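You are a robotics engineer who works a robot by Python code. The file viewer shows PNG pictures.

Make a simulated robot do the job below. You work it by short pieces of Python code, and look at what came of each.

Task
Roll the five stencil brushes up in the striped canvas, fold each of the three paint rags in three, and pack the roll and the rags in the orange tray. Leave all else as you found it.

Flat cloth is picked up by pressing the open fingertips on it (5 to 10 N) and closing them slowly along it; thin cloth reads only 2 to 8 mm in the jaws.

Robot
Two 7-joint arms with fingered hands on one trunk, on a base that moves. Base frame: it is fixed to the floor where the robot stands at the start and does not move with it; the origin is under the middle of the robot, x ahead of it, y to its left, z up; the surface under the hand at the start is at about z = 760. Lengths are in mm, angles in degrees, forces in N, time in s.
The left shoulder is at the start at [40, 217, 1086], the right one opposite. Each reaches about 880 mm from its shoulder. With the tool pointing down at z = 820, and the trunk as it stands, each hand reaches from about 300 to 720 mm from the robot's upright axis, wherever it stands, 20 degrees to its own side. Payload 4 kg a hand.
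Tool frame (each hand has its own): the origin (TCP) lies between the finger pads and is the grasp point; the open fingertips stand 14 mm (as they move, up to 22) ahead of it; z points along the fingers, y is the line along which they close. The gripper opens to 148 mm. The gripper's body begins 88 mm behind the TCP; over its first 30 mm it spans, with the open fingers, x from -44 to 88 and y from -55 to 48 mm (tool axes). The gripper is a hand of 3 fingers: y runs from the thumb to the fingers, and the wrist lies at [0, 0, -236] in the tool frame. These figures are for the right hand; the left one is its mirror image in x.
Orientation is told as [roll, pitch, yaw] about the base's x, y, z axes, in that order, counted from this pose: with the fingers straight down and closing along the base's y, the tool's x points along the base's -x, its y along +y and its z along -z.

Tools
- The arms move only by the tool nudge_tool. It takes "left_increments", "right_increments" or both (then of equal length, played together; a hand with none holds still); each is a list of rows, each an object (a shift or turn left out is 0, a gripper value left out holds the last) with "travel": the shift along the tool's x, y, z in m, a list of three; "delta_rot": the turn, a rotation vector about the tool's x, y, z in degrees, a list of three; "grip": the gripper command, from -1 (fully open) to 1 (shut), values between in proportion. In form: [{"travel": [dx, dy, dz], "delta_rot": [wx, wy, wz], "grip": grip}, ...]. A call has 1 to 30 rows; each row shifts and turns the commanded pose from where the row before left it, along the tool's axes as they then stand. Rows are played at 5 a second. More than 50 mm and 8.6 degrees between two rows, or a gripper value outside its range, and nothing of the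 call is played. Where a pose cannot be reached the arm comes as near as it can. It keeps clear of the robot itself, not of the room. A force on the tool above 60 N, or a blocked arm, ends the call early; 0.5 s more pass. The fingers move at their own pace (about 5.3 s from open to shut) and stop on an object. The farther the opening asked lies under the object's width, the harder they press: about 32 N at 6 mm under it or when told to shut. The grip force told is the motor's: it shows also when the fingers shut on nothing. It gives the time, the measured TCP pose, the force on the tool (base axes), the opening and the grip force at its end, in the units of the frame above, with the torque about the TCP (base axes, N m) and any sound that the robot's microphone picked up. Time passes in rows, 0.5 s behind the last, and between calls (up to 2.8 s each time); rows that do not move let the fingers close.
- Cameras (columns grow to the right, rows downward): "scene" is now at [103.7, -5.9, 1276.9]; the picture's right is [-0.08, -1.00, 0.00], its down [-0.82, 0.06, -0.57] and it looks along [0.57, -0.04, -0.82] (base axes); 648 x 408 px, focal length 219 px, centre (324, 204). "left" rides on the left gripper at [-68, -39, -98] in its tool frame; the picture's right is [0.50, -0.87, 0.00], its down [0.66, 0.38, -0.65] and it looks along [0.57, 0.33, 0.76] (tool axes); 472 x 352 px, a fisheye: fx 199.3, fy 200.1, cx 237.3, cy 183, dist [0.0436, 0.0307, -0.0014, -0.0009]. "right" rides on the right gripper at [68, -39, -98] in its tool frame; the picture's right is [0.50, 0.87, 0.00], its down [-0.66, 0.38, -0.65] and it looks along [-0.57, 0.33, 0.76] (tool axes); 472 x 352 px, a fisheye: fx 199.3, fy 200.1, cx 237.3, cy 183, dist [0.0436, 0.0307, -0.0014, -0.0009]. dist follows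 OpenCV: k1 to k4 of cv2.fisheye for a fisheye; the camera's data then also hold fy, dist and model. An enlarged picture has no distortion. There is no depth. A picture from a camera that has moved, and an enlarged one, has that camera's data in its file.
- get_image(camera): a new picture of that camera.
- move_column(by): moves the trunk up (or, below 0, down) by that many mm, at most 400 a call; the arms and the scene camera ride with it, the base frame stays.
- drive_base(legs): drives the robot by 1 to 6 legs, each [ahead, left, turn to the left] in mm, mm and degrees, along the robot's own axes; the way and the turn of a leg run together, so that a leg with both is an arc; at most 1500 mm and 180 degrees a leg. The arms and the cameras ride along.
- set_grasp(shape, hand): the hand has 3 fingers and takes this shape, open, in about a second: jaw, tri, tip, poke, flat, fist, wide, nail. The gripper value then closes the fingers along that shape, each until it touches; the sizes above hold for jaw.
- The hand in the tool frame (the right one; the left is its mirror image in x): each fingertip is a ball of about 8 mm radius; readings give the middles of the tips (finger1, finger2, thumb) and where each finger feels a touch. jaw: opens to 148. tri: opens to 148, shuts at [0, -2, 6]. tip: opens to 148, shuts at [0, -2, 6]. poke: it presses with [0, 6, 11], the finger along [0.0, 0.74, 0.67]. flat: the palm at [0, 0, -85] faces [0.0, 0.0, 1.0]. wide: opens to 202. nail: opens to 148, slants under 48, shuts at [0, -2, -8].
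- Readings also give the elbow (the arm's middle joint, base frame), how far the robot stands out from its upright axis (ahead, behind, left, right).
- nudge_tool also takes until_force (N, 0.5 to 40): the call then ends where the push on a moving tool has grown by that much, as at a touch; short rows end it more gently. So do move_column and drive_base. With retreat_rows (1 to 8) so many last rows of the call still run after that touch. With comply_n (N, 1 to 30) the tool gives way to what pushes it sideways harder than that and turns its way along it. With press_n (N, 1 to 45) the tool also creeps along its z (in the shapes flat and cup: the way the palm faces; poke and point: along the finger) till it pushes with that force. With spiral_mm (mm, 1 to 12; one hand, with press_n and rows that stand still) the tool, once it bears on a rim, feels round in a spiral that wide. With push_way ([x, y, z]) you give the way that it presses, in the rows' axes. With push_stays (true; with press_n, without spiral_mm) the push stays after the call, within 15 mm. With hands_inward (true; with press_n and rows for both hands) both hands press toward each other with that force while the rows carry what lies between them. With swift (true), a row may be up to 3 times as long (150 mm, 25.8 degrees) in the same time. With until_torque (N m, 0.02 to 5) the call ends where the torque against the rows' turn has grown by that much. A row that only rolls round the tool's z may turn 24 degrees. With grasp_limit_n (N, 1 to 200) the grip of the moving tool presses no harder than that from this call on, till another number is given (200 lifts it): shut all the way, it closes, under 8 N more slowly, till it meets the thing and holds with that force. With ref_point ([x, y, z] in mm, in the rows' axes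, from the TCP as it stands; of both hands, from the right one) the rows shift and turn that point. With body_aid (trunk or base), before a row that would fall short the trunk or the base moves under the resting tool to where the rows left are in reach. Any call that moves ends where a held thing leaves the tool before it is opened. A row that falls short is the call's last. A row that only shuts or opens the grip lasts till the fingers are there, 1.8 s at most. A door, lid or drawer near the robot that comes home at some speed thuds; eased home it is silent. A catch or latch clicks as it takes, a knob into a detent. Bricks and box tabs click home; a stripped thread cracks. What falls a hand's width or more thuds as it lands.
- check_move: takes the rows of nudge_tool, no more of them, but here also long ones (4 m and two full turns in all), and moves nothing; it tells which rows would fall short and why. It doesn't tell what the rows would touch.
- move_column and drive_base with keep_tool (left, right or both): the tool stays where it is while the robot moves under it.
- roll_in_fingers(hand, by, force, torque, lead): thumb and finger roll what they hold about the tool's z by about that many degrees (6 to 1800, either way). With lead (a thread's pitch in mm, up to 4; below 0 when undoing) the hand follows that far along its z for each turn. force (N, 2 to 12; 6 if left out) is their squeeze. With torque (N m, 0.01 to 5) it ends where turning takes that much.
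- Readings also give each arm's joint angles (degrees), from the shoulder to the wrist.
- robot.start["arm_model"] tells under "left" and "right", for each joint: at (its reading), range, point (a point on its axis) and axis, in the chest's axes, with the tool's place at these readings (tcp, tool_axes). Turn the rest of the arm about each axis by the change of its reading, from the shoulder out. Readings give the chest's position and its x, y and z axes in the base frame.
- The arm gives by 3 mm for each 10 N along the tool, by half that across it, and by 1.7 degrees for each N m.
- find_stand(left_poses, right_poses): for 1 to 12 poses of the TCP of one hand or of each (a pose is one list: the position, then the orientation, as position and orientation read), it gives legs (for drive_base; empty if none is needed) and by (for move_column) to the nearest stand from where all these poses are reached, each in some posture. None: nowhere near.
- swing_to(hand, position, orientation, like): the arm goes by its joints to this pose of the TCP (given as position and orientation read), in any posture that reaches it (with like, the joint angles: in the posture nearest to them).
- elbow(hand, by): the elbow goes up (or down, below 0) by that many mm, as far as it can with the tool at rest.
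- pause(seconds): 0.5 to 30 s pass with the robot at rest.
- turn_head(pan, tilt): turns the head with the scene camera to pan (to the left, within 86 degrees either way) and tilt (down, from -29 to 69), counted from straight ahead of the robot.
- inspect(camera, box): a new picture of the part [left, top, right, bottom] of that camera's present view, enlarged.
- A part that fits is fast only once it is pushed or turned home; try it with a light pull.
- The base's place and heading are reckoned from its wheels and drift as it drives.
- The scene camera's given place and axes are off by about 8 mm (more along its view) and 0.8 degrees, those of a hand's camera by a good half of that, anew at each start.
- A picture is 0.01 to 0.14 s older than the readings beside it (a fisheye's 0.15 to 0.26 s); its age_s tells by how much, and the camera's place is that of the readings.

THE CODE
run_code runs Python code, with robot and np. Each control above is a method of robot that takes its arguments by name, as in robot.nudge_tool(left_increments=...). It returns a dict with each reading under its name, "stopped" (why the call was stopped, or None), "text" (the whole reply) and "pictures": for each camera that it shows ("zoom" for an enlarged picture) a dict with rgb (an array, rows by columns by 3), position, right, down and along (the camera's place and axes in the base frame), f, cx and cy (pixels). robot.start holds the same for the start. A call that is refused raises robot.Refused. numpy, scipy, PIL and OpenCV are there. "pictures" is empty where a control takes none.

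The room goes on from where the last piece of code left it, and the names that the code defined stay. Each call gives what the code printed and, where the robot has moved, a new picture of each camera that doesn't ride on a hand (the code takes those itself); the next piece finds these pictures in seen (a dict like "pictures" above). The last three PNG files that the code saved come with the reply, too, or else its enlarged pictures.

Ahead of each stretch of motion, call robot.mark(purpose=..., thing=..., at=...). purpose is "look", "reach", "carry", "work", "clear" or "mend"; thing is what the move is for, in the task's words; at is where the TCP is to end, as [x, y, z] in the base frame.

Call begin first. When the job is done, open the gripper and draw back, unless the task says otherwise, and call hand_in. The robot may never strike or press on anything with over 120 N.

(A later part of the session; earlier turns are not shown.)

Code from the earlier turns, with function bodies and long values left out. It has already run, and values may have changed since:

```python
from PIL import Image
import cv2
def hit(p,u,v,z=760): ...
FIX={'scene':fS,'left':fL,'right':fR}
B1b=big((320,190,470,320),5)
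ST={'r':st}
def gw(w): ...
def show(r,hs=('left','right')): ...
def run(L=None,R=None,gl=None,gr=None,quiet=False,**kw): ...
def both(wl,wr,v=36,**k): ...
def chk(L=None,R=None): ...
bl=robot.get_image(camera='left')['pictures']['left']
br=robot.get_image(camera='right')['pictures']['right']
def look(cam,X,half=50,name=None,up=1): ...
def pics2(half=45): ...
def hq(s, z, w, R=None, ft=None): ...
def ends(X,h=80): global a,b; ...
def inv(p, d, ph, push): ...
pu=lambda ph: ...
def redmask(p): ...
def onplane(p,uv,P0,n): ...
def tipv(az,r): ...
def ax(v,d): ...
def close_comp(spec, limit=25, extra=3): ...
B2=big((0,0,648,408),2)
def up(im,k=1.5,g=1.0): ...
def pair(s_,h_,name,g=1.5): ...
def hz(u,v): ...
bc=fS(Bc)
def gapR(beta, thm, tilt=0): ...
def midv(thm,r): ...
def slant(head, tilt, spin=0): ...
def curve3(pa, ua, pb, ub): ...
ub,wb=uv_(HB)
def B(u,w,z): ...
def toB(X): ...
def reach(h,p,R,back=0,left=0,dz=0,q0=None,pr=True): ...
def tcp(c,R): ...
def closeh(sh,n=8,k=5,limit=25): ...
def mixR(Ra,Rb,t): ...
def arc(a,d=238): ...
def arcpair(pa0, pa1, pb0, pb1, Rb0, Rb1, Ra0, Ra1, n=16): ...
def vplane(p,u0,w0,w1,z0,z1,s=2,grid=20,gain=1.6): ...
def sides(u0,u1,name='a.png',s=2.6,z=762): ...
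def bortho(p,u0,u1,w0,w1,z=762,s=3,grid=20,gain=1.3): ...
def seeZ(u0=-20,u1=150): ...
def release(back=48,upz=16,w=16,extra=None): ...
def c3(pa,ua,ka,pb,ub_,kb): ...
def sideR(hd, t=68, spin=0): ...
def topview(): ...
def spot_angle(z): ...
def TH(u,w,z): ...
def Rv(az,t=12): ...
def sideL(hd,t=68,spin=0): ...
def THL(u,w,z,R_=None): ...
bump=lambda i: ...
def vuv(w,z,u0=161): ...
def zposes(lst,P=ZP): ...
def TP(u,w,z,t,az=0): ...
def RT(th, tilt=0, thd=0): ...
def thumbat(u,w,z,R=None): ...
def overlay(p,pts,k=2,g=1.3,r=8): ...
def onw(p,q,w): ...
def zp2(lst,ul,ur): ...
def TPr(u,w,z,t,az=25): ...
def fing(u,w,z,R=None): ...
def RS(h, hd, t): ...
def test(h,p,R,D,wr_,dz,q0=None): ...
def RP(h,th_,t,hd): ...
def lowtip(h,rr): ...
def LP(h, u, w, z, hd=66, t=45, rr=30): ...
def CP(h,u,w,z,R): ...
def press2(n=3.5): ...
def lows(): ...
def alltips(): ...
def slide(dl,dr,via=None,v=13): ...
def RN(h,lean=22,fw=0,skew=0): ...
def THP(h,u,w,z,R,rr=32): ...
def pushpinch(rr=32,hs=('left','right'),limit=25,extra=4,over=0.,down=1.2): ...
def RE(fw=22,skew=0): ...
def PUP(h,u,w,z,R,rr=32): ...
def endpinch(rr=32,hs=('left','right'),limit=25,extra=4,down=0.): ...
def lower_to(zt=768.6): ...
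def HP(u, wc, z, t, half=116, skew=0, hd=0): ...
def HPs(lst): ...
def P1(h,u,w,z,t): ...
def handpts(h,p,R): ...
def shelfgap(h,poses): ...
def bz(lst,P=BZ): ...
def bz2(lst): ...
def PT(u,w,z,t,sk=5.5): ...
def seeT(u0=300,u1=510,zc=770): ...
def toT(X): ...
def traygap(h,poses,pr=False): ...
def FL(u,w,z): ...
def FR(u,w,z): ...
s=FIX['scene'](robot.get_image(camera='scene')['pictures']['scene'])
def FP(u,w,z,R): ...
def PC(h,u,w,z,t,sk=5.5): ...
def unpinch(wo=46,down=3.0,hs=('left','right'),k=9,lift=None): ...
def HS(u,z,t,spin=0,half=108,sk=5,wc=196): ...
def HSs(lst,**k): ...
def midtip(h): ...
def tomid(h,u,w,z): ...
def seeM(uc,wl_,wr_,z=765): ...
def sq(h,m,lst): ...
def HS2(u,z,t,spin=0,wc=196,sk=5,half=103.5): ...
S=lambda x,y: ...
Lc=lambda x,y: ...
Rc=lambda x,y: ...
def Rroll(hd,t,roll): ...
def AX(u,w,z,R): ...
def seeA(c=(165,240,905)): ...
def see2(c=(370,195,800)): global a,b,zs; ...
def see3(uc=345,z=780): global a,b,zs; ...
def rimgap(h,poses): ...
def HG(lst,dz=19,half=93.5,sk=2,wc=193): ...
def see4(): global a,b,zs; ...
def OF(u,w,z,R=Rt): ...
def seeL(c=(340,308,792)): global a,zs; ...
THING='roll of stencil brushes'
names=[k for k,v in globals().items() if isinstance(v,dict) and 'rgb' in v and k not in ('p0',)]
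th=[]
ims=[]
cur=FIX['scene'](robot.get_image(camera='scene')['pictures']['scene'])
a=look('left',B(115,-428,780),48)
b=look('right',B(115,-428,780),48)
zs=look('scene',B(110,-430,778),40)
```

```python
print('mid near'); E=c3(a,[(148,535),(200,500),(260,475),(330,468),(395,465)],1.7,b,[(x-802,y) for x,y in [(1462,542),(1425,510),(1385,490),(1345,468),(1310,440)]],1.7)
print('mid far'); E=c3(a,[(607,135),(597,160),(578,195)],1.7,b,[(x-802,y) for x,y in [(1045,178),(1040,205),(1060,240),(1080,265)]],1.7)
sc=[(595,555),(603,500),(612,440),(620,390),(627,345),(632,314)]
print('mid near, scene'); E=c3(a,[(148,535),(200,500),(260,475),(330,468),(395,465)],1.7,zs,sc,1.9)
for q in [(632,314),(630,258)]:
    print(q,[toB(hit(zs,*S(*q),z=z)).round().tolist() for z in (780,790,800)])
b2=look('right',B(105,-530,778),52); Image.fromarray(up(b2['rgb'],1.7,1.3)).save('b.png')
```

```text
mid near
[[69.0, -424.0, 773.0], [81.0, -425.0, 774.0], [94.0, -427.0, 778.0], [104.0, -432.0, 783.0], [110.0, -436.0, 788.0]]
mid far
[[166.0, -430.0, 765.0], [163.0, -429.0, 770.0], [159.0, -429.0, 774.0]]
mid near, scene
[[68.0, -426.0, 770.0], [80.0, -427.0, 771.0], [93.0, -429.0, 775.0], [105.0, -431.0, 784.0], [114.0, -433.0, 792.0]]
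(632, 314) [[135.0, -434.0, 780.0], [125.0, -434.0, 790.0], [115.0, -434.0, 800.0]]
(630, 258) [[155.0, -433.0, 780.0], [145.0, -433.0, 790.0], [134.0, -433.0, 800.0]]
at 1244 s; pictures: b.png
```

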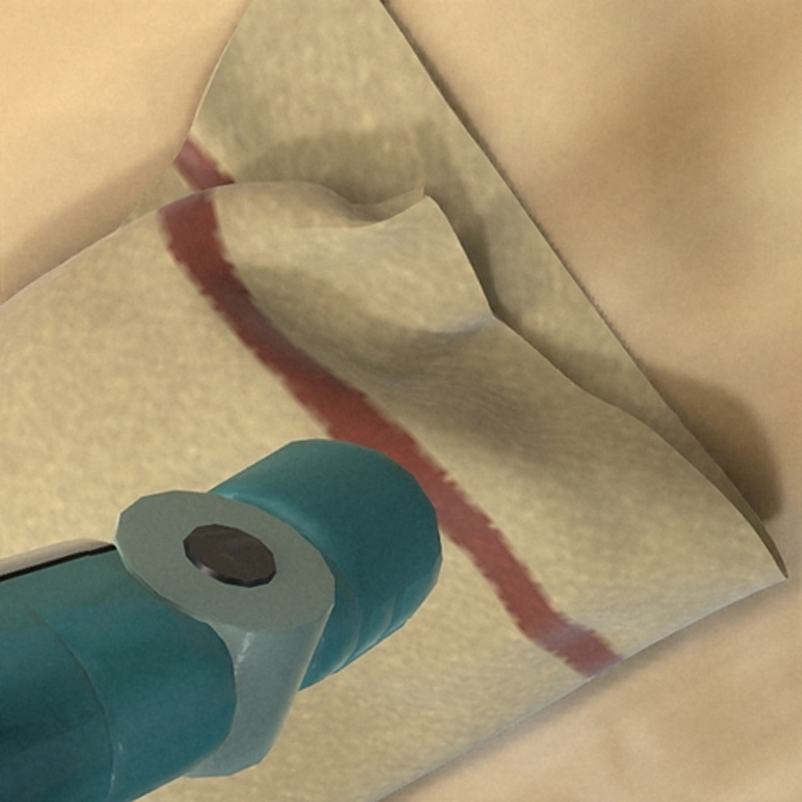

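```python
RL2=RT(-30-2,0,0); RR2=RT(30-2,0,0)   # thumb far-inward, pair in line along the rolling direction
for h,R in (('left',RL2),('right',RR2)):
    print(h,[(np.round([(R@np.array(x))@ub,(R@np.array(x))@wb],1)).tolist() for x in ([29,17,6],[-29,17,6],[0,-34,6])])
def RP(uc,z,sk=-2,half=77,wc=-433,t=0):
    s_=np.radians(sk); Rl=RT(-30+sk,t,sk); Rr=RT(30+sk,t,sk)
    return AX(uc-half*np.sin(s_),wc+half,z,Rl),AX(uc+half*np.sin(s_),wc-half,z,Rr)
P=[RP(74,830),RP(70,795.5)]
L,Rr_=both([p[0] for p in P],[p[1] for p in P],v=12,acc=4,rad=12,vend=1.4)
t=chk(L,Rr_); print(len(L))
def seeR(uc=130):
    global zs,a,b
    zs=look('scene',B(uc,-433,778),48); Image.fromarray(up(zs['rgb'],1.9,1.4)).save('c.png')
    a=look('left',B(uc,-350,775),100); b=look('right',B(uc,-515,775),100)
    Image.fromarray(np.hstack([up(a['rgb'],1.7,1.3),up(b['rgb'],1.7,1.3)])).save('a.png')
    Image.fromarray(np.hstack([bortho(a,uc-100,uc+100,-430,-270,z=768,s=4,gain=1.3),bortho(b,uc-100,uc+100,-600,-440,z=768,s=4,gain=1.3)])).save('b.png')
if 'every row' in t:
    robot.mark(purpose='reach',thing=THING,at=[float(x) for x in L[-1][0]])
    r=run(L,Rr_,gl=gw(52),gr=gw(52),until_force=8); alltips(); seeR(120)
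```

```text
left [[-29.8, -15.6], [1.0, 33.6], [28.8, -18.0]]
right [[-1.4, -33.6], [-28.6, 17.6], [30.0, 16.0]]
every row is in reach
left fingertips at the last pose, as now bent (base frame): [[417.0, -66.0, 796.0], [390.0, -127.0, 796.0], [457.0, -119.0, 796.0]]
right fingertips at the last pose, as now bent (base frame): [[442.0, -295.0, 795.0], [402.0, -242.0, 795.0], [469.0, -234.0, 795.0]]
12
left [420.9, -103.2, 801.8] [-0.2, 0.0, 66.5] F [0.2, -1.8, -0.5] w 52.0 gf 0.1 tips [[-29.4, 16.5, 5.9], [29.4, 17.1, 5.9], [0.4, -34.0, 6.5]]
right [437.5, -256.2, 801.1] [-0.1, -0.1, 126.3] F [0.3, -1.1, -0.5] w 52.2 gf 0.1 tips [[29.6, 17.1, 6.5], [-28.9, 17.4, 6.0], [-0.4, -33.6, 6.1]]
 t 1248.4 stopped None {"left joints allow a turn about the tool's z of": [190.0, -150.0], "right joints allow a turn about the tool's z of": [140.0, -200.0]}
left [[74.0, -323.0, 796.0], [43.0, -373.0, 796.0], [102.0, -375.0, 795.0]]
right [[66.0, -545.0, 795.0], [38.0, -493.0, 795.0], [97.0, -494.0, 795.0]]
at 1248 s; pictures: scene, c.png, a.png, b.png
```

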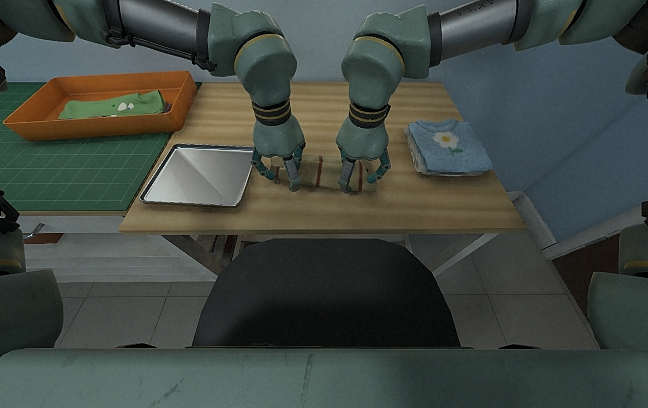

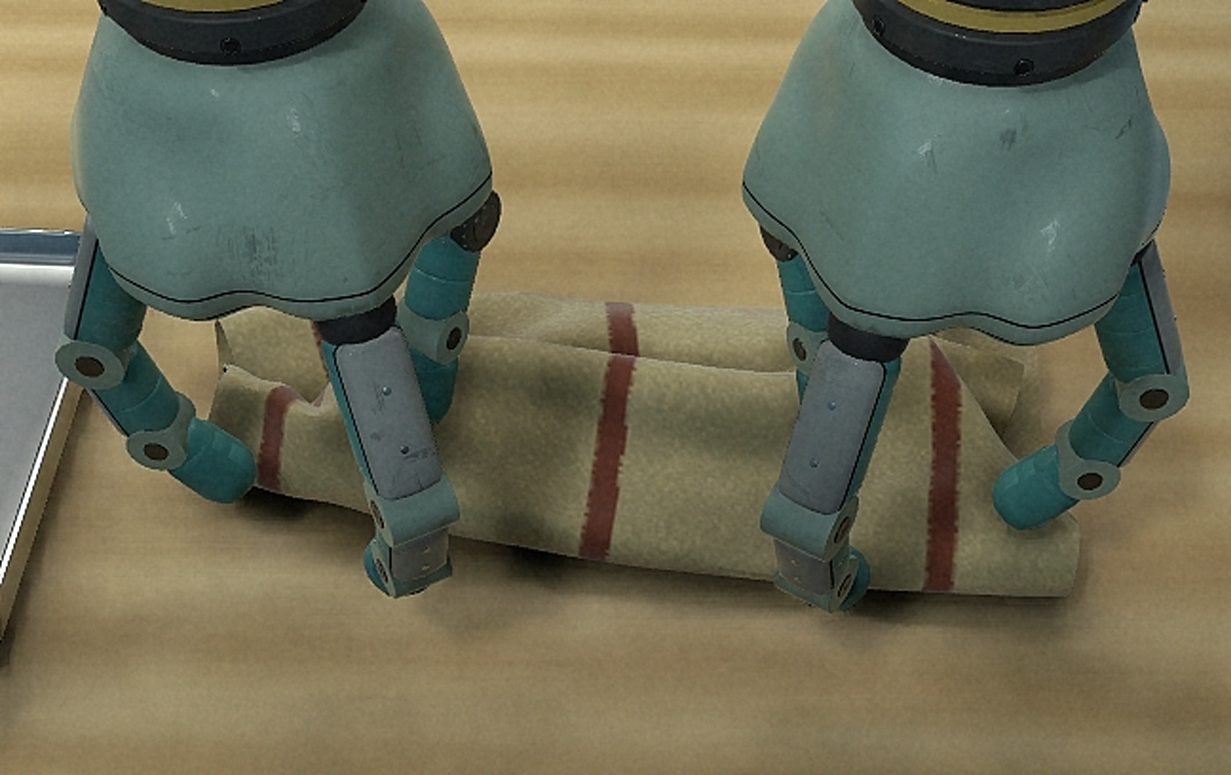

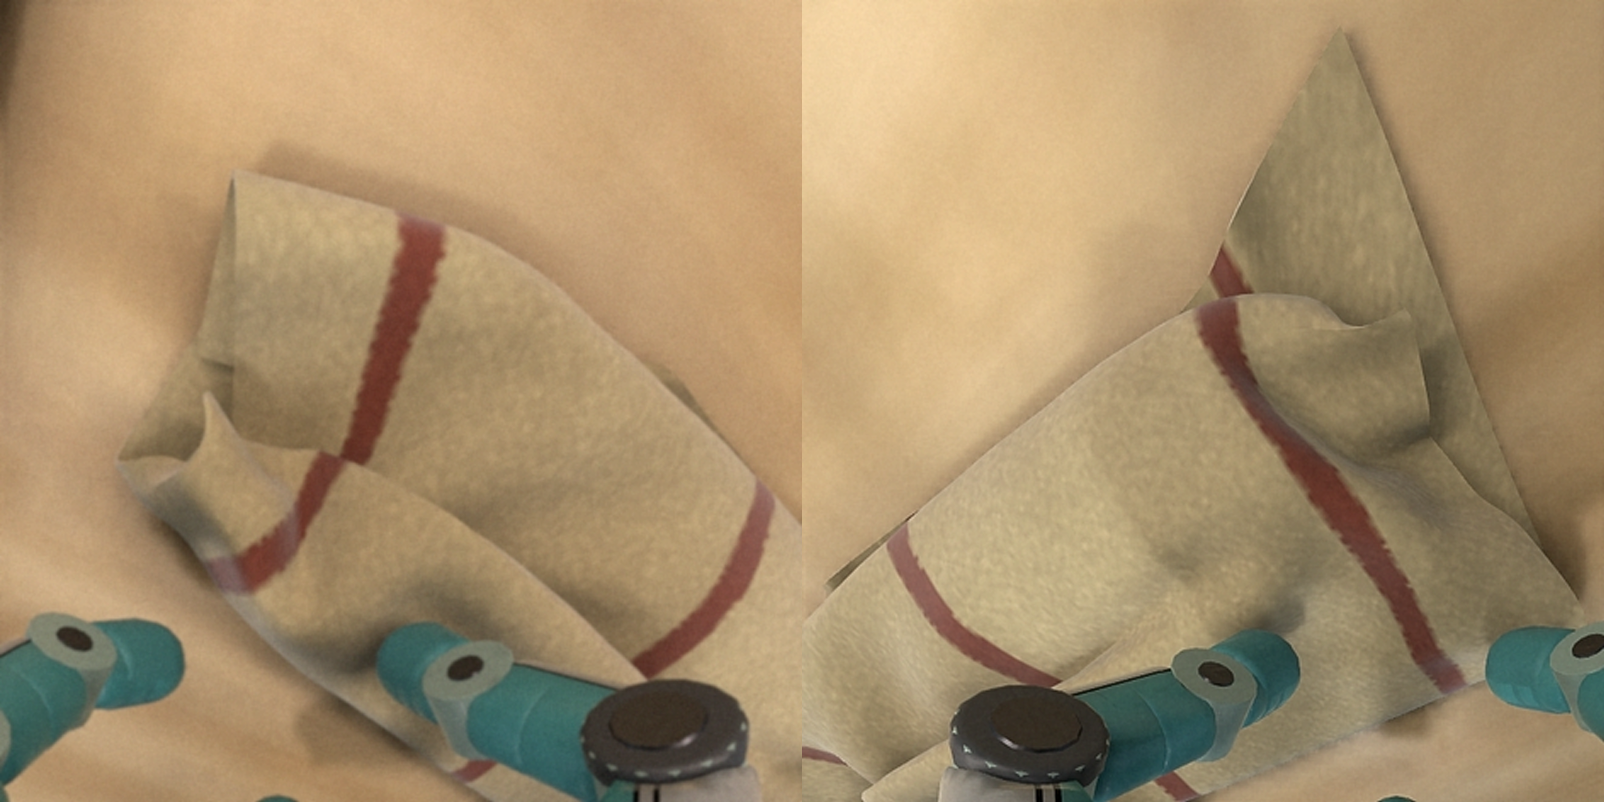

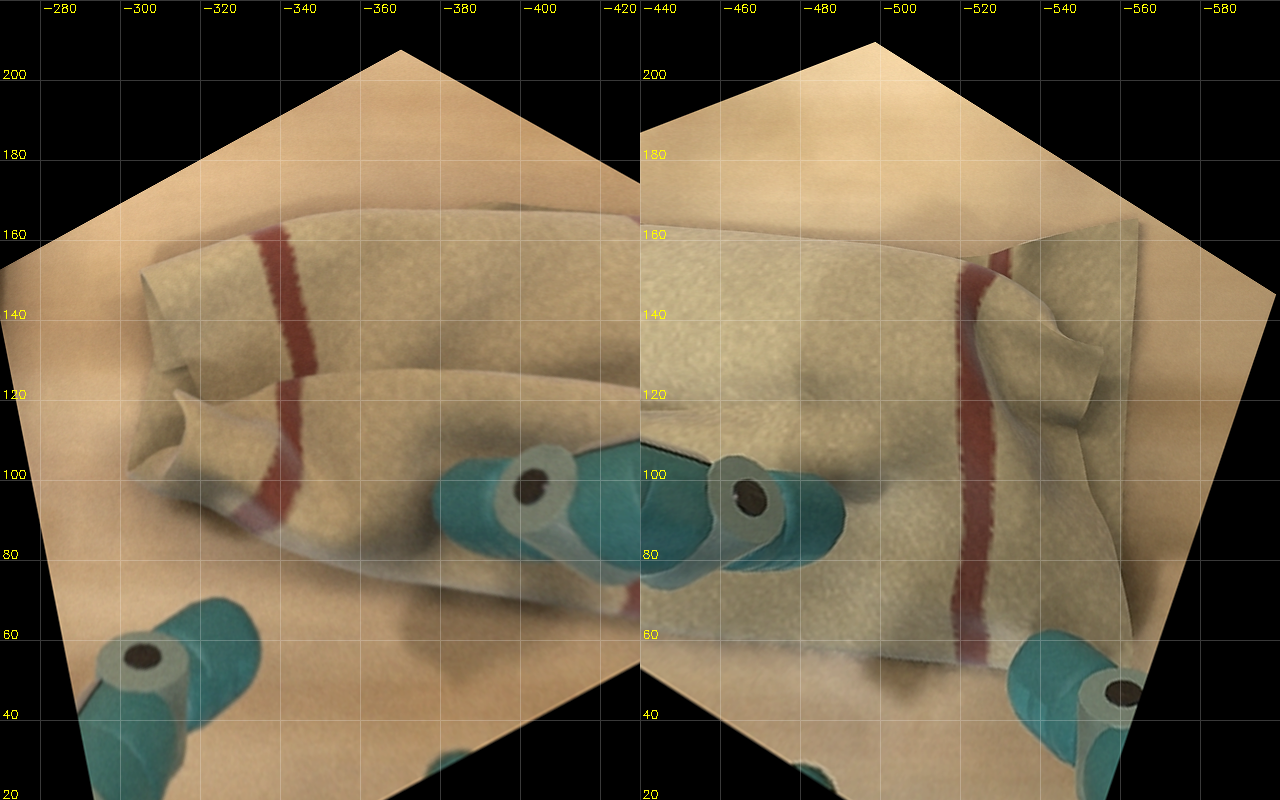

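```python
P=[RP(74,808),RP(104,812),RP(106,800)]
L,Rr_=both([p[0] for p in P],[p[1] for p in P],v=8,acc=3,rad=6)
robot.mark(purpose='reach',thing=THING,at=[float(x) for x in RP(106,793)[0][0]])
r=run(L,Rr_,quiet=True); F0=[np.array(r[h+'_contact_force']) for h in ('left','right')]; print(F0)
P=[RP(106,z) for z in (798.5,797,795.5,794,793,793,793)]
r=run([p[0] for p in P],[p[1] for p in P],until_force=5); alltips(); seeR(135)
```

```text
[array([ 0.9, -1.8, -0.2]), array([ 0. , -0.7,  0.1])]
left [456.1, -97.6, 799.1] [-0.1, 0.1, 66.5] F [0.9, -1.6, -0.7] w 52.0 gf 0.0 tips [[-29.4, 16.5, 5.9], [29.4, 17.1, 5.9], [0.4, -34.0, 6.5]]
right [473.3, -250.6, 799.8] [0.1, 0.4, 126.7] F [1.0, -0.9, 0.4] w 51.6 gf 0.1 tips [[29.6, 17.1, 6.5], [-28.9, 17.4, 6.0], [-0.4, -33.6, 6.1]]
 t 1252.2 stopped None {'left_mean force': [0.77, -1.42, -0.49], 'right_mean force': [0.4, -0.67, 0.3], "left joints allow a turn about the tool's z of": [190.0, -150.0], "right joints allow a turn about the tool's z of": [150.0, -190.0]}
left [[110.0, -322.0, 793.0], [78.0, -372.0, 793.0], [137.0, -374.0, 793.0]]
right [[102.0, -544.0, 794.0], [74.0, -493.0, 794.0], [133.0, -494.0, 794.0]]
at 1253 s; pictures: scene, c.png, a.png, b.png
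```

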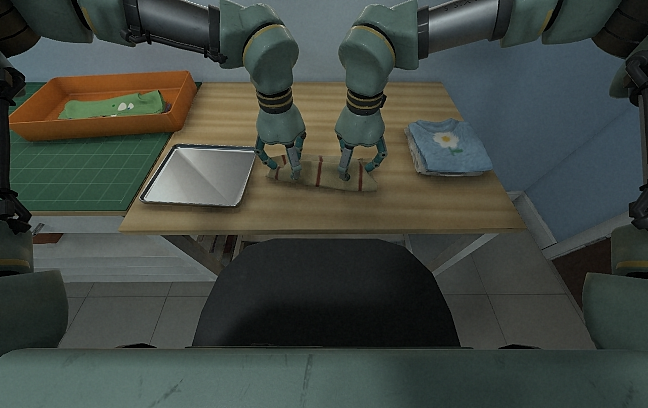

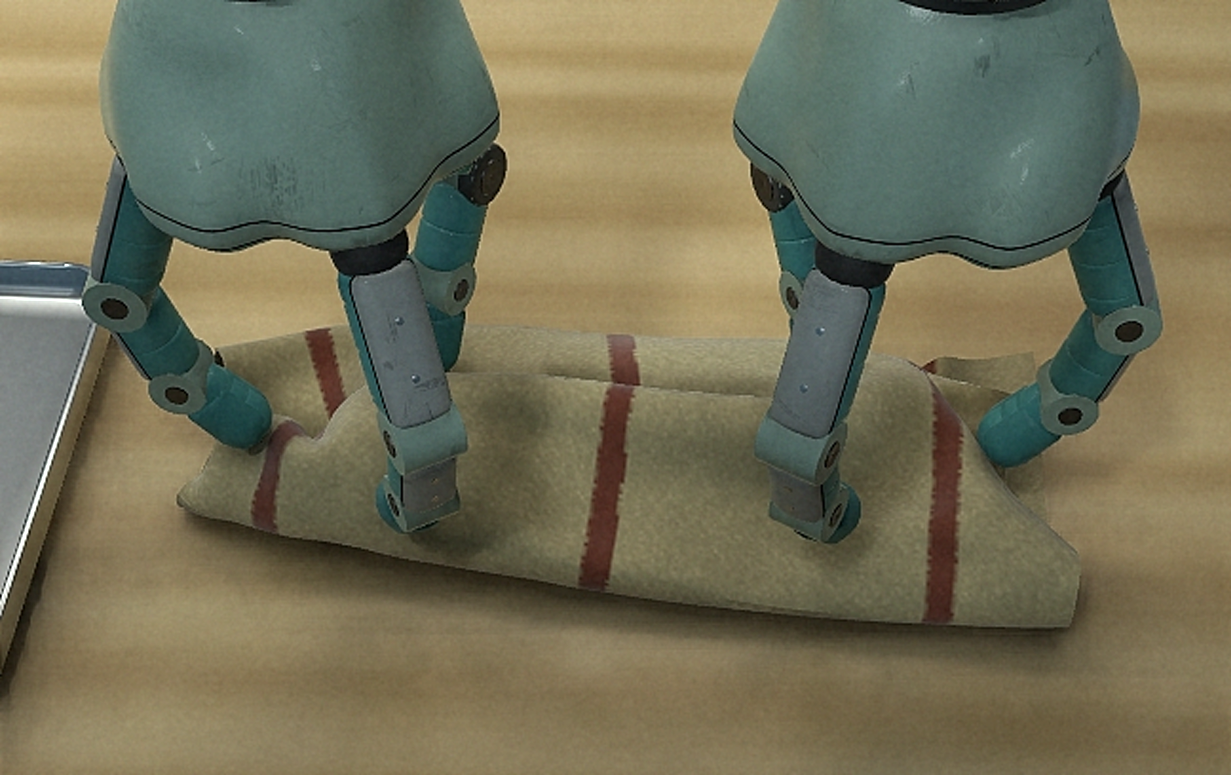

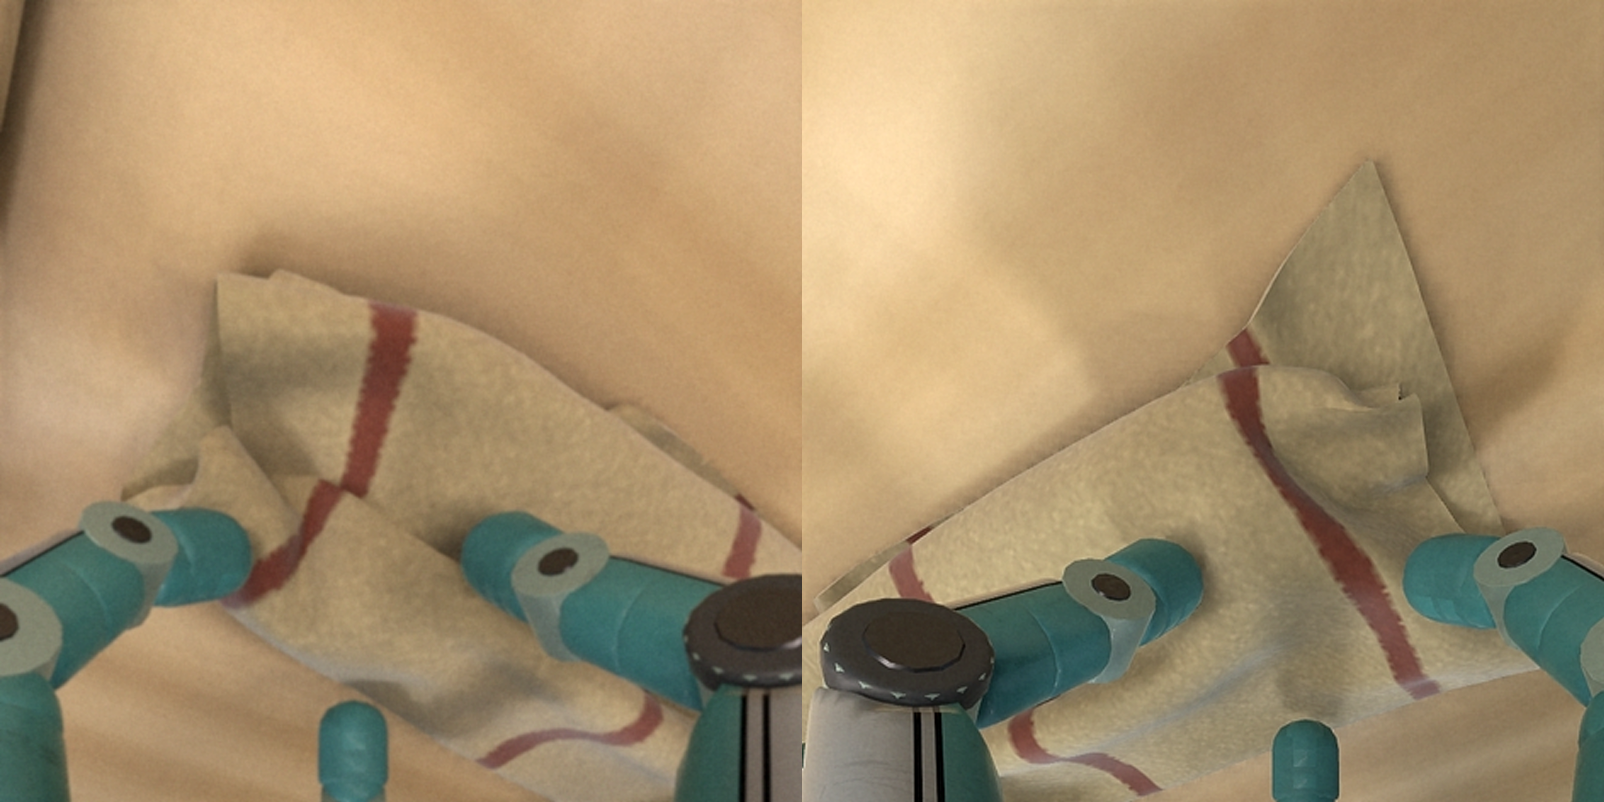

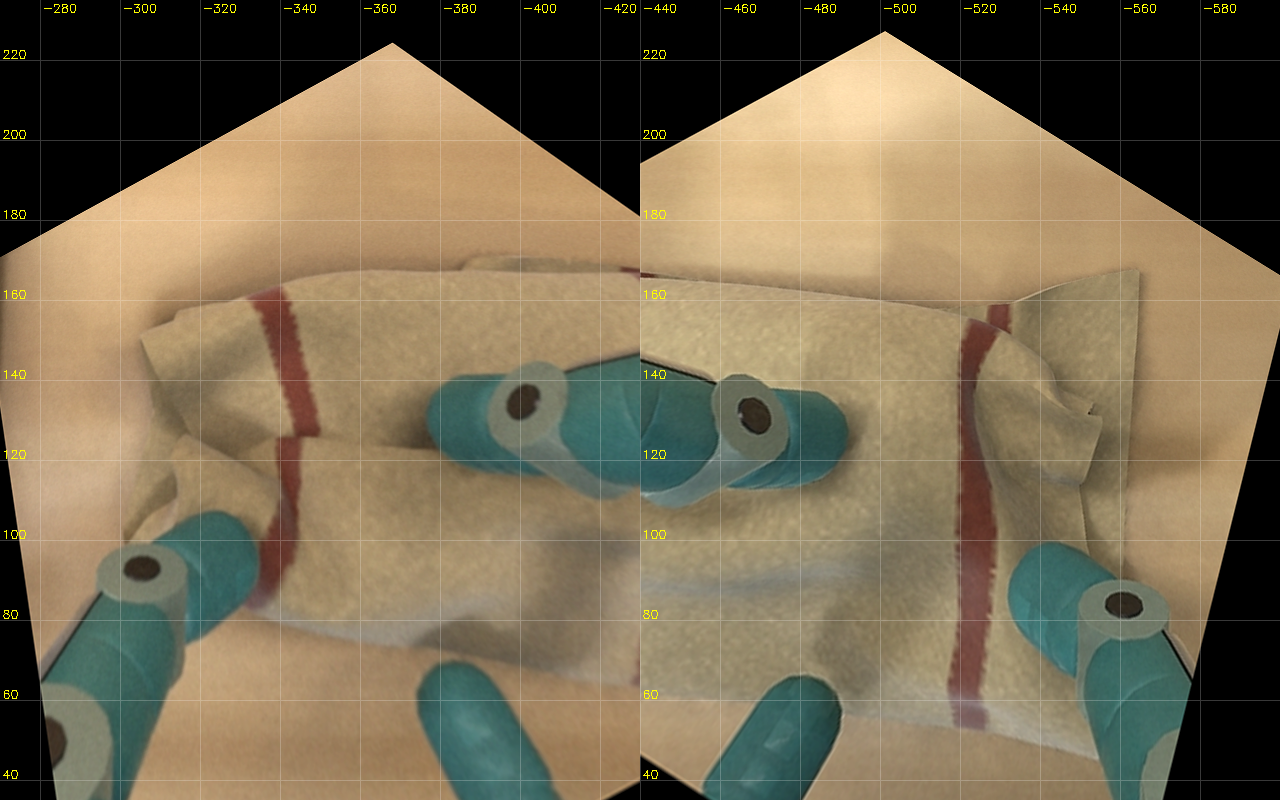

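```python
robot.mark(purpose='work',thing=THING,at=[float(x) for x in RP(150,790)[0][0]])
r=robot.nudge_tool(**{h+'_increments':[{'travel':[0,0,0.0005]},{},{},{},{}] for h in ('left','right')},press_n=3); ST['r']=r
show(r); alltips(); seeR(135)
```

```text
left [456.4, -97.3, 792.4] [-0.1, 0.1, 66.5] F [0.4, -1.6, -0.2] w 52.0 gf 0.0 tips [[-29.4, 16.5, 5.9], [29.4, 17.1, 5.9], [0.4, -34.0, 6.5]]
right [472.7, -251.0, 792.6] [0.2, 0.4, 126.8] F [-0.9, -1.2, 0.5] w 51.8 gf 0.0 tips [[29.6, 17.1, 6.5], [-28.9, 17.4, 6.0], [-0.4, -33.6, 6.1]]
 t 1254.2 stopped None {'left_mean force': [0.72, -1.68, -0.34], 'right_mean force': [-0.23, -0.68, -0.35], "left joints allow a turn about the tool's z of": [190.0, -150.0], "right joints allow a turn about the tool's z of": [150.0, -190.0]}
left [[110.0, -322.0, 786.0], [79.0, -372.0, 787.0], [138.0, -374.0, 786.0]]
right [[102.0, -545.0, 786.0], [74.0, -493.0, 786.0], [132.0, -494.0, 786.0]]
at 1255 s; pictures: scene, c.png, a.png, b.png
```

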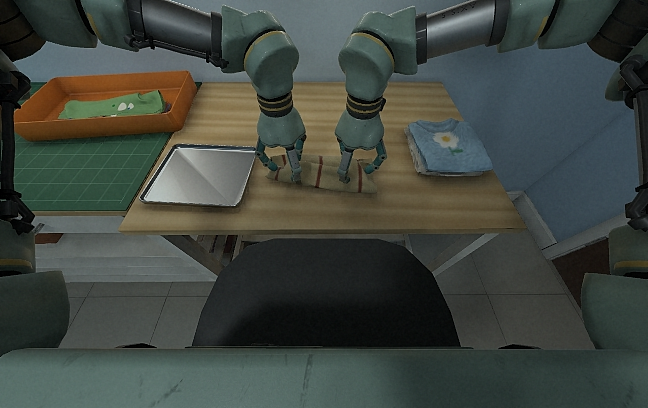

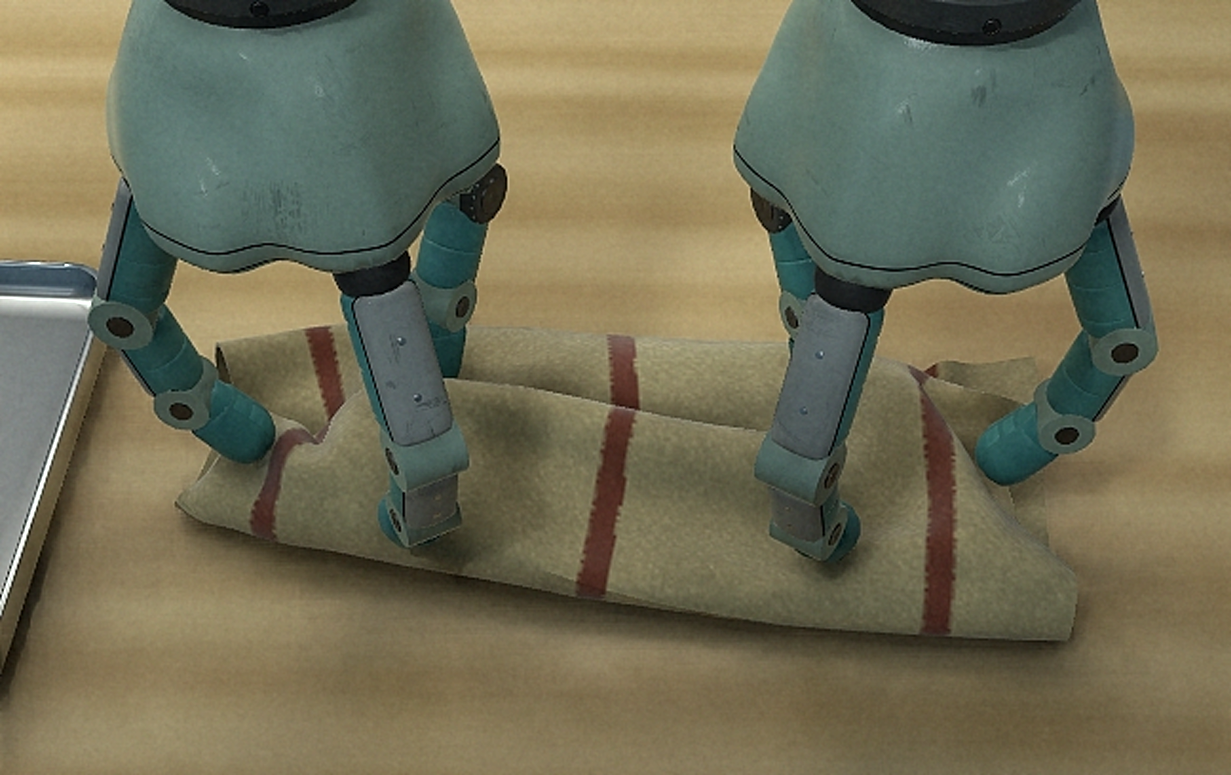

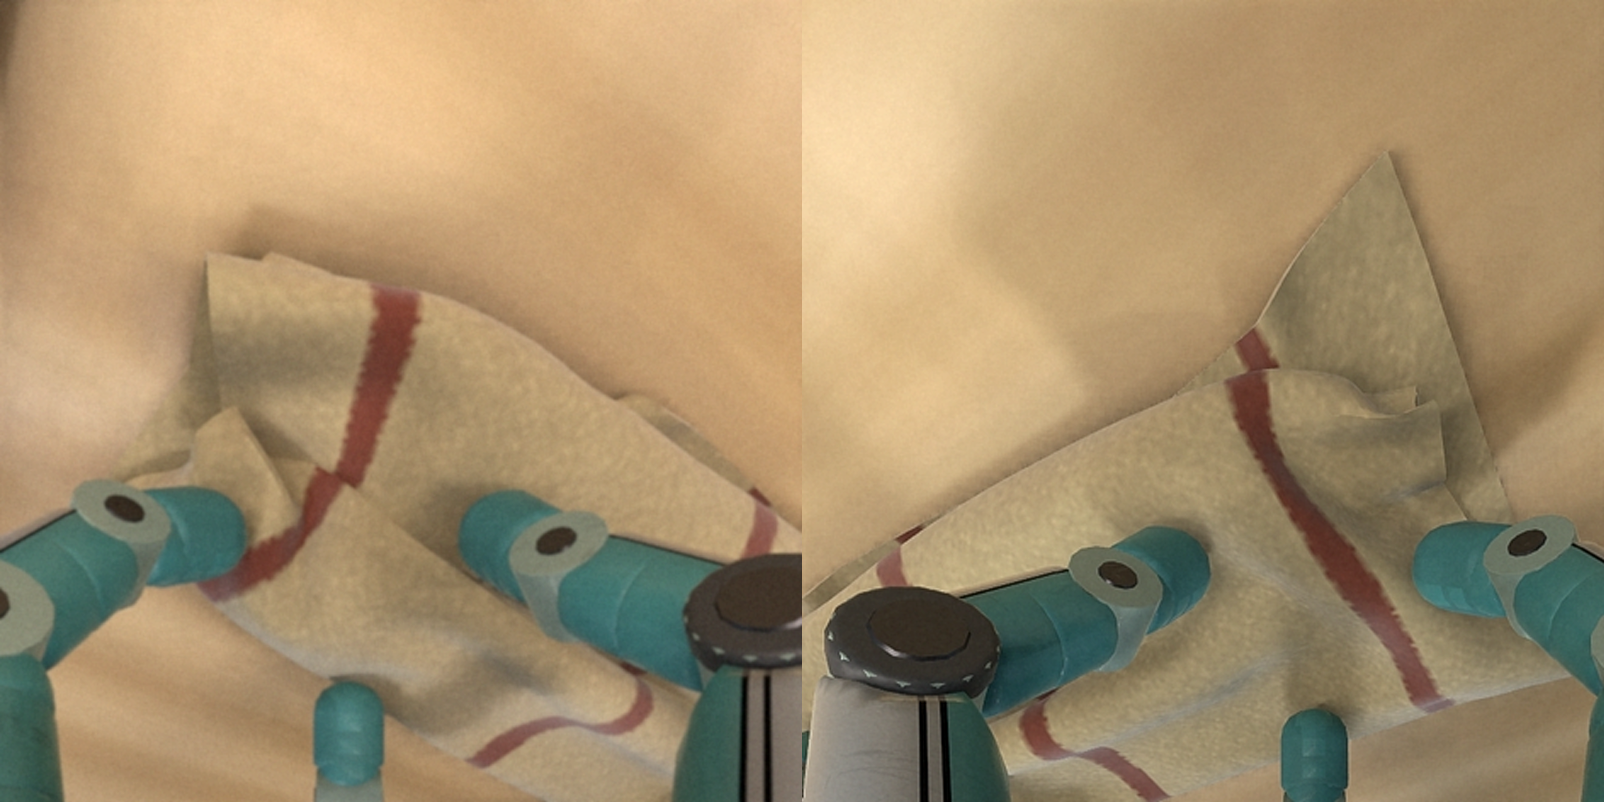

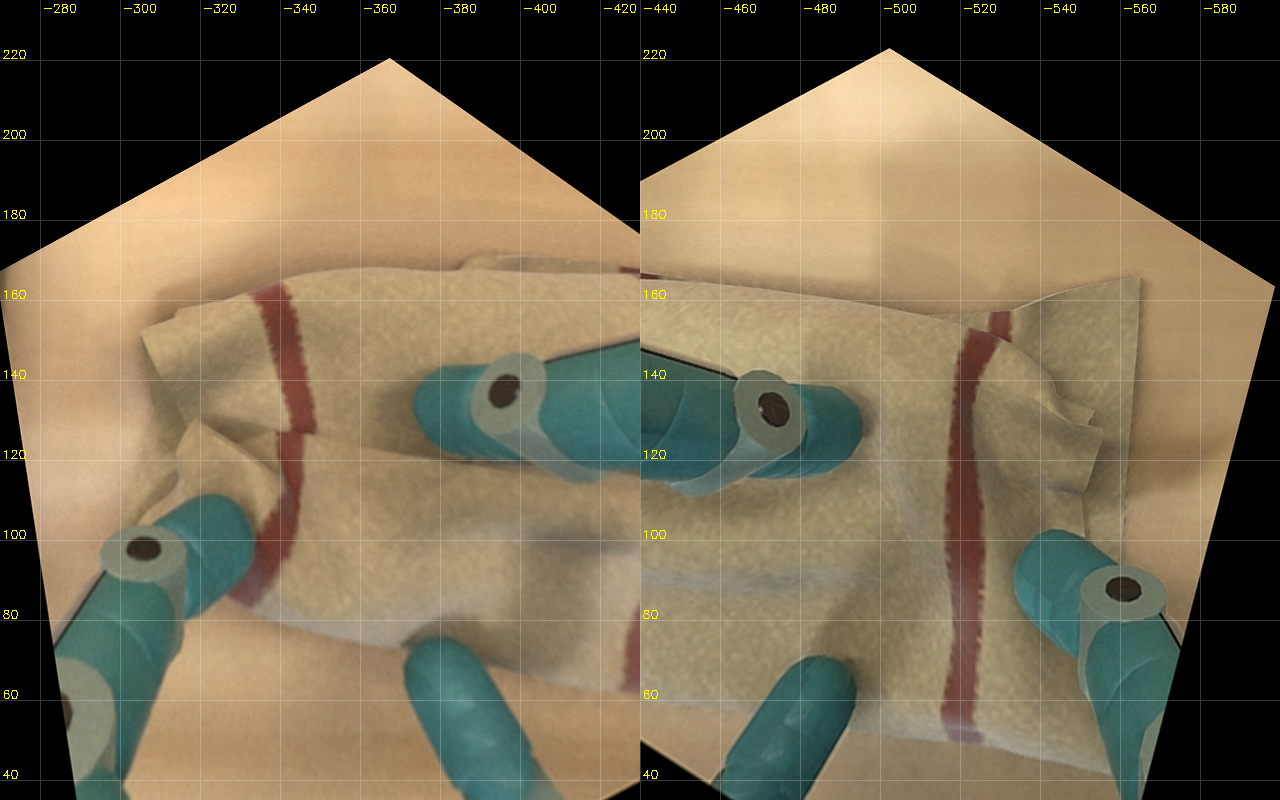

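```python
P=[RP(156,786.3)]
L,Rr_=both([p[0] for p in P],[p[1] for p in P],v=6,acc=2.5); L+=[L[-1]]; Rr_+=[Rr_[-1]]
r=run(L,Rr_,until_force=12); alltips(); seeR(150)
```

```text
left [505.4, -90.6, 791.6] [0.0, 0.1, 66.5] F [-0.4, -1.9, -0.4] w 50.8 gf 0.1 tips [[-29.4, 16.5, 5.9], [29.4, 17.1, 5.9], [0.4, -34.0, 6.5]]
right [523.2, -243.1, 792.3] [0.0, -0.1, 126.3] F [-0.4, -1.0, -0.2] w 51.8 gf 0.1 tips [[29.6, 17.1, 6.5], [-28.9, 17.4, 6.0], [-0.4, -33.6, 6.1]]
 t 1257.5 stopped None {"left joints allow a turn about the tool's z of": [180.0, -160.0], "right joints allow a turn about the tool's z of": [160.0, -180.0]}
left [[160.0, -323.0, 786.0], [128.0, -372.0, 786.0], [187.0, -375.0, 785.0]]
right [[153.0, -544.0, 786.0], [125.0, -492.0, 786.0], [183.0, -494.0, 786.0]]
at 1258 s; pictures: scene, c.png, a.png, b.png
```

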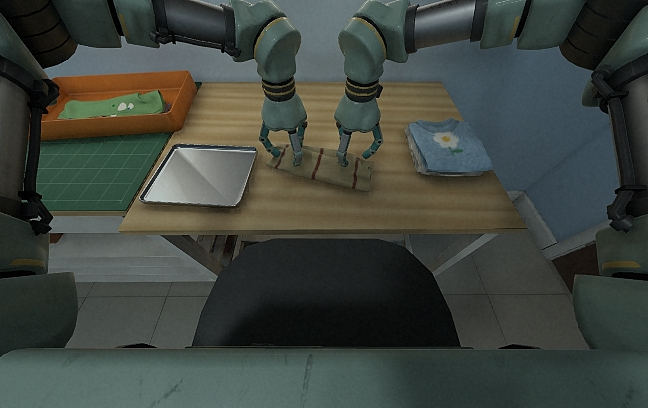

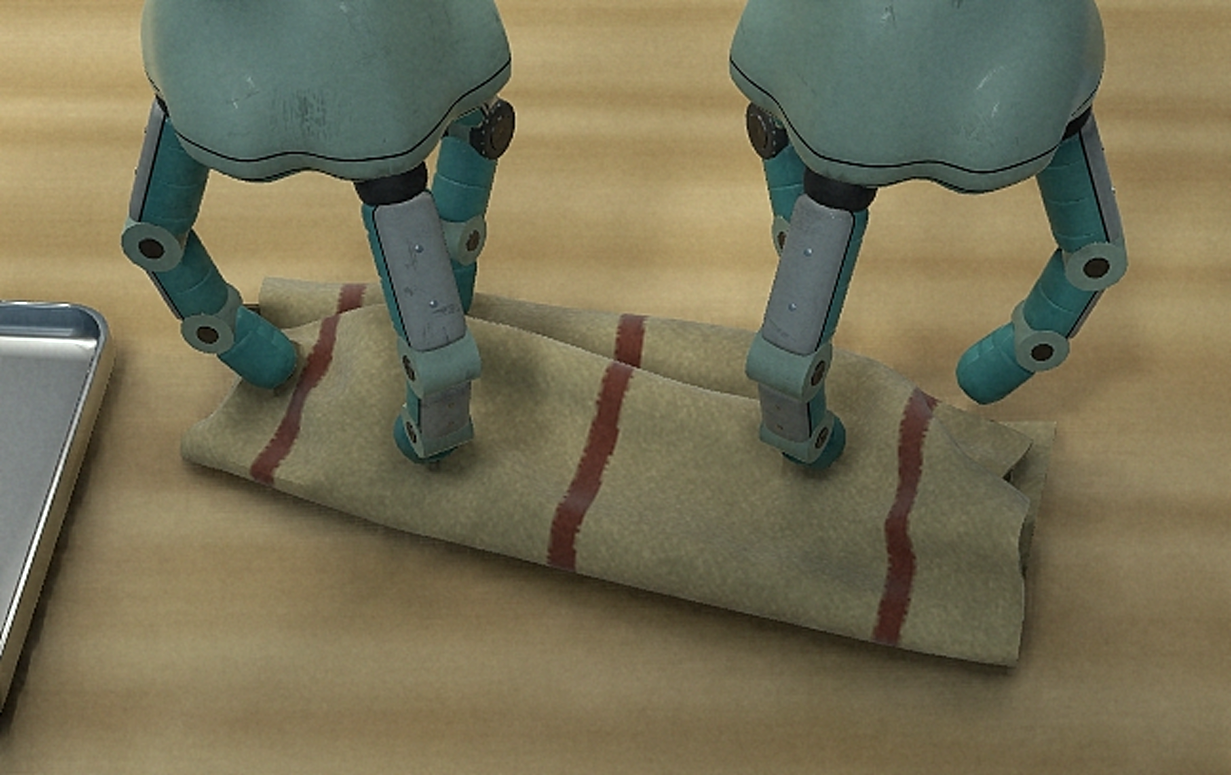

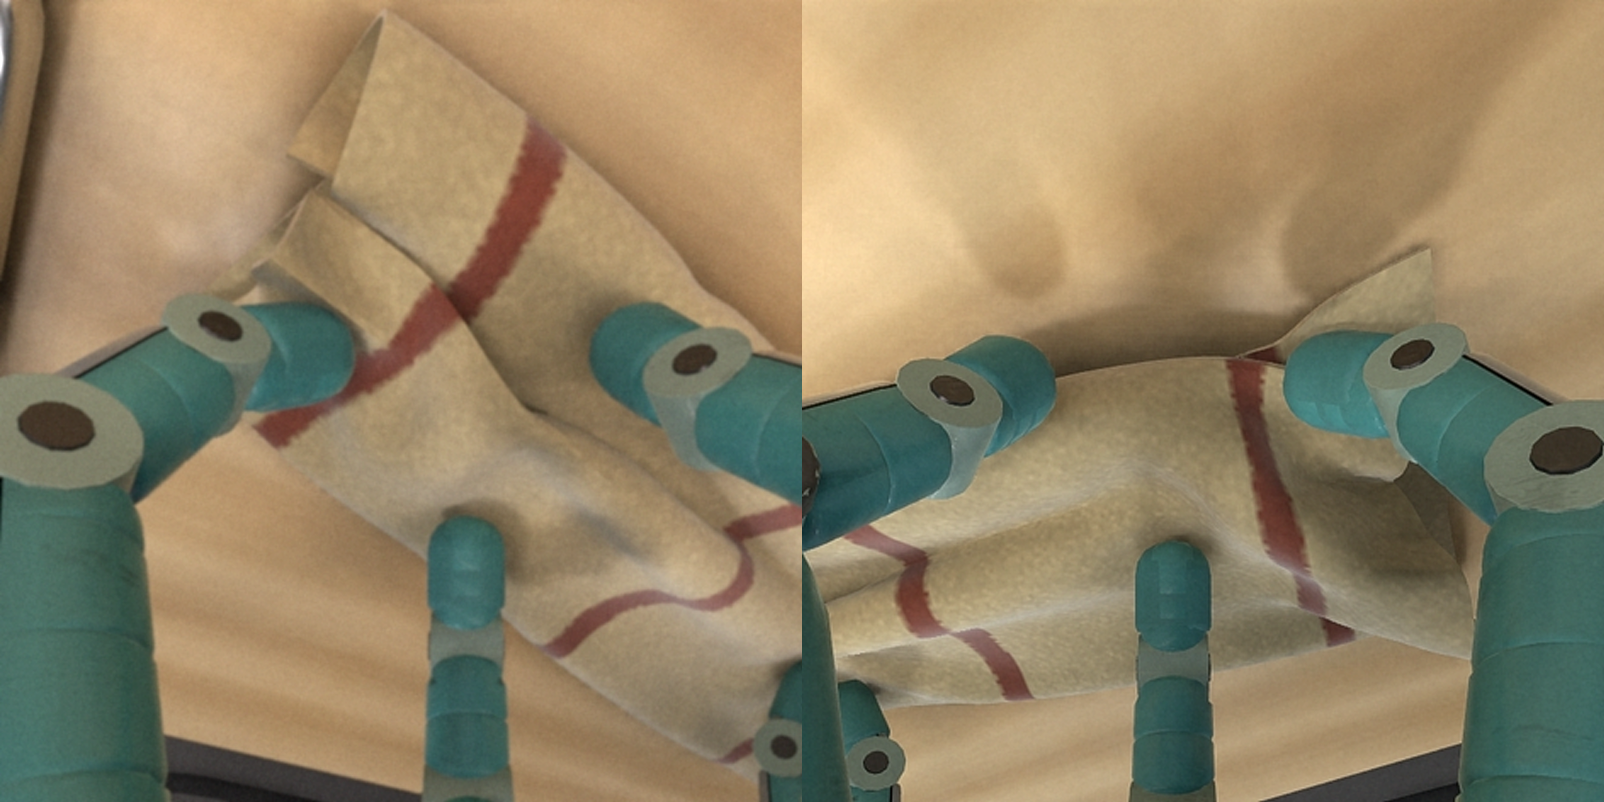

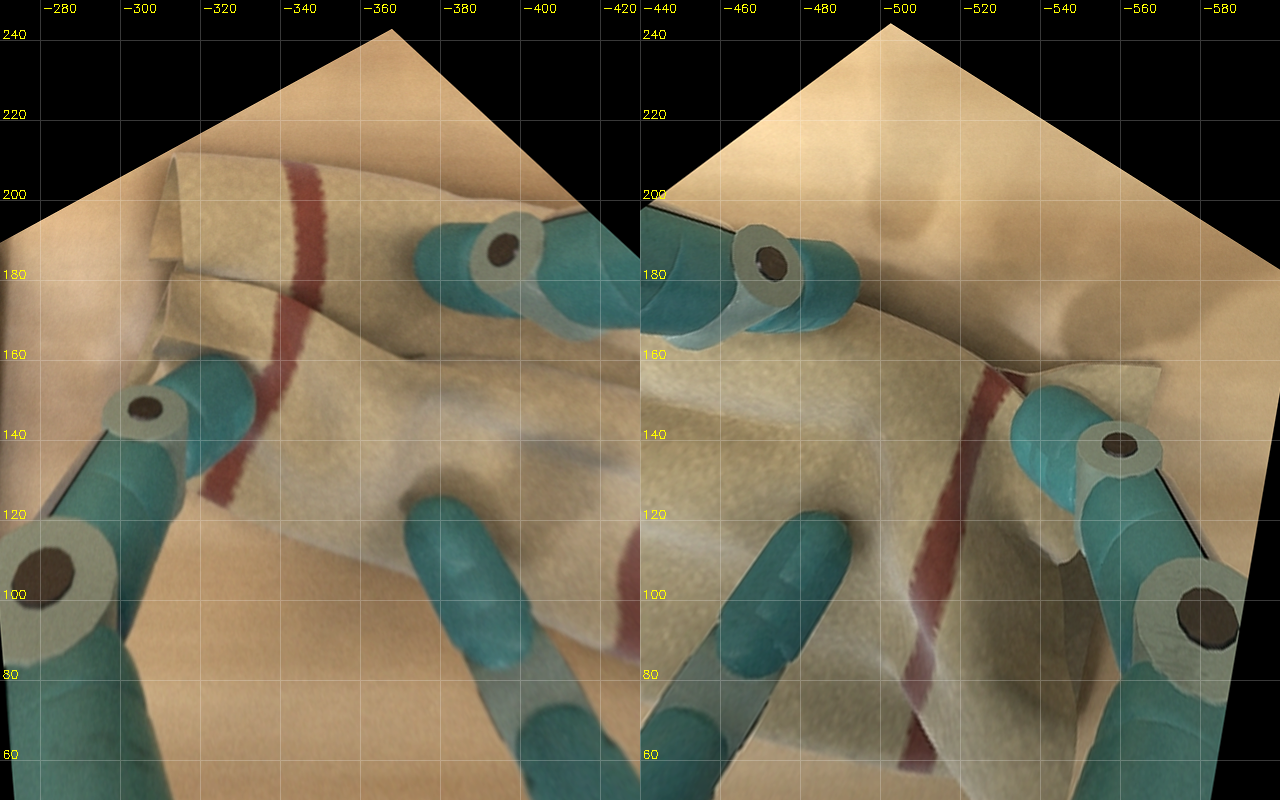

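```python
a2=look('left',B(175,-322,770),52); b2=look('right',B(115,-535,772),60)
Image.fromarray(np.hstack([up(a2['rgb'],1.7,1.3),up(b2['rgb'],1.7,1.3)])).save('a.png')
z1=look('scene',B(165,-335,775),20); Image.fromarray(up(z1['rgb'],1.9,1.5)).save('b.png')
z2=look('scene',B(105,-525,775),20); Image.fromarray(up(z2['rgb'],1.9,1.5)).save('c.png')
```

```text
at 1258 s; pictures: a.png, b.png, c.png
```

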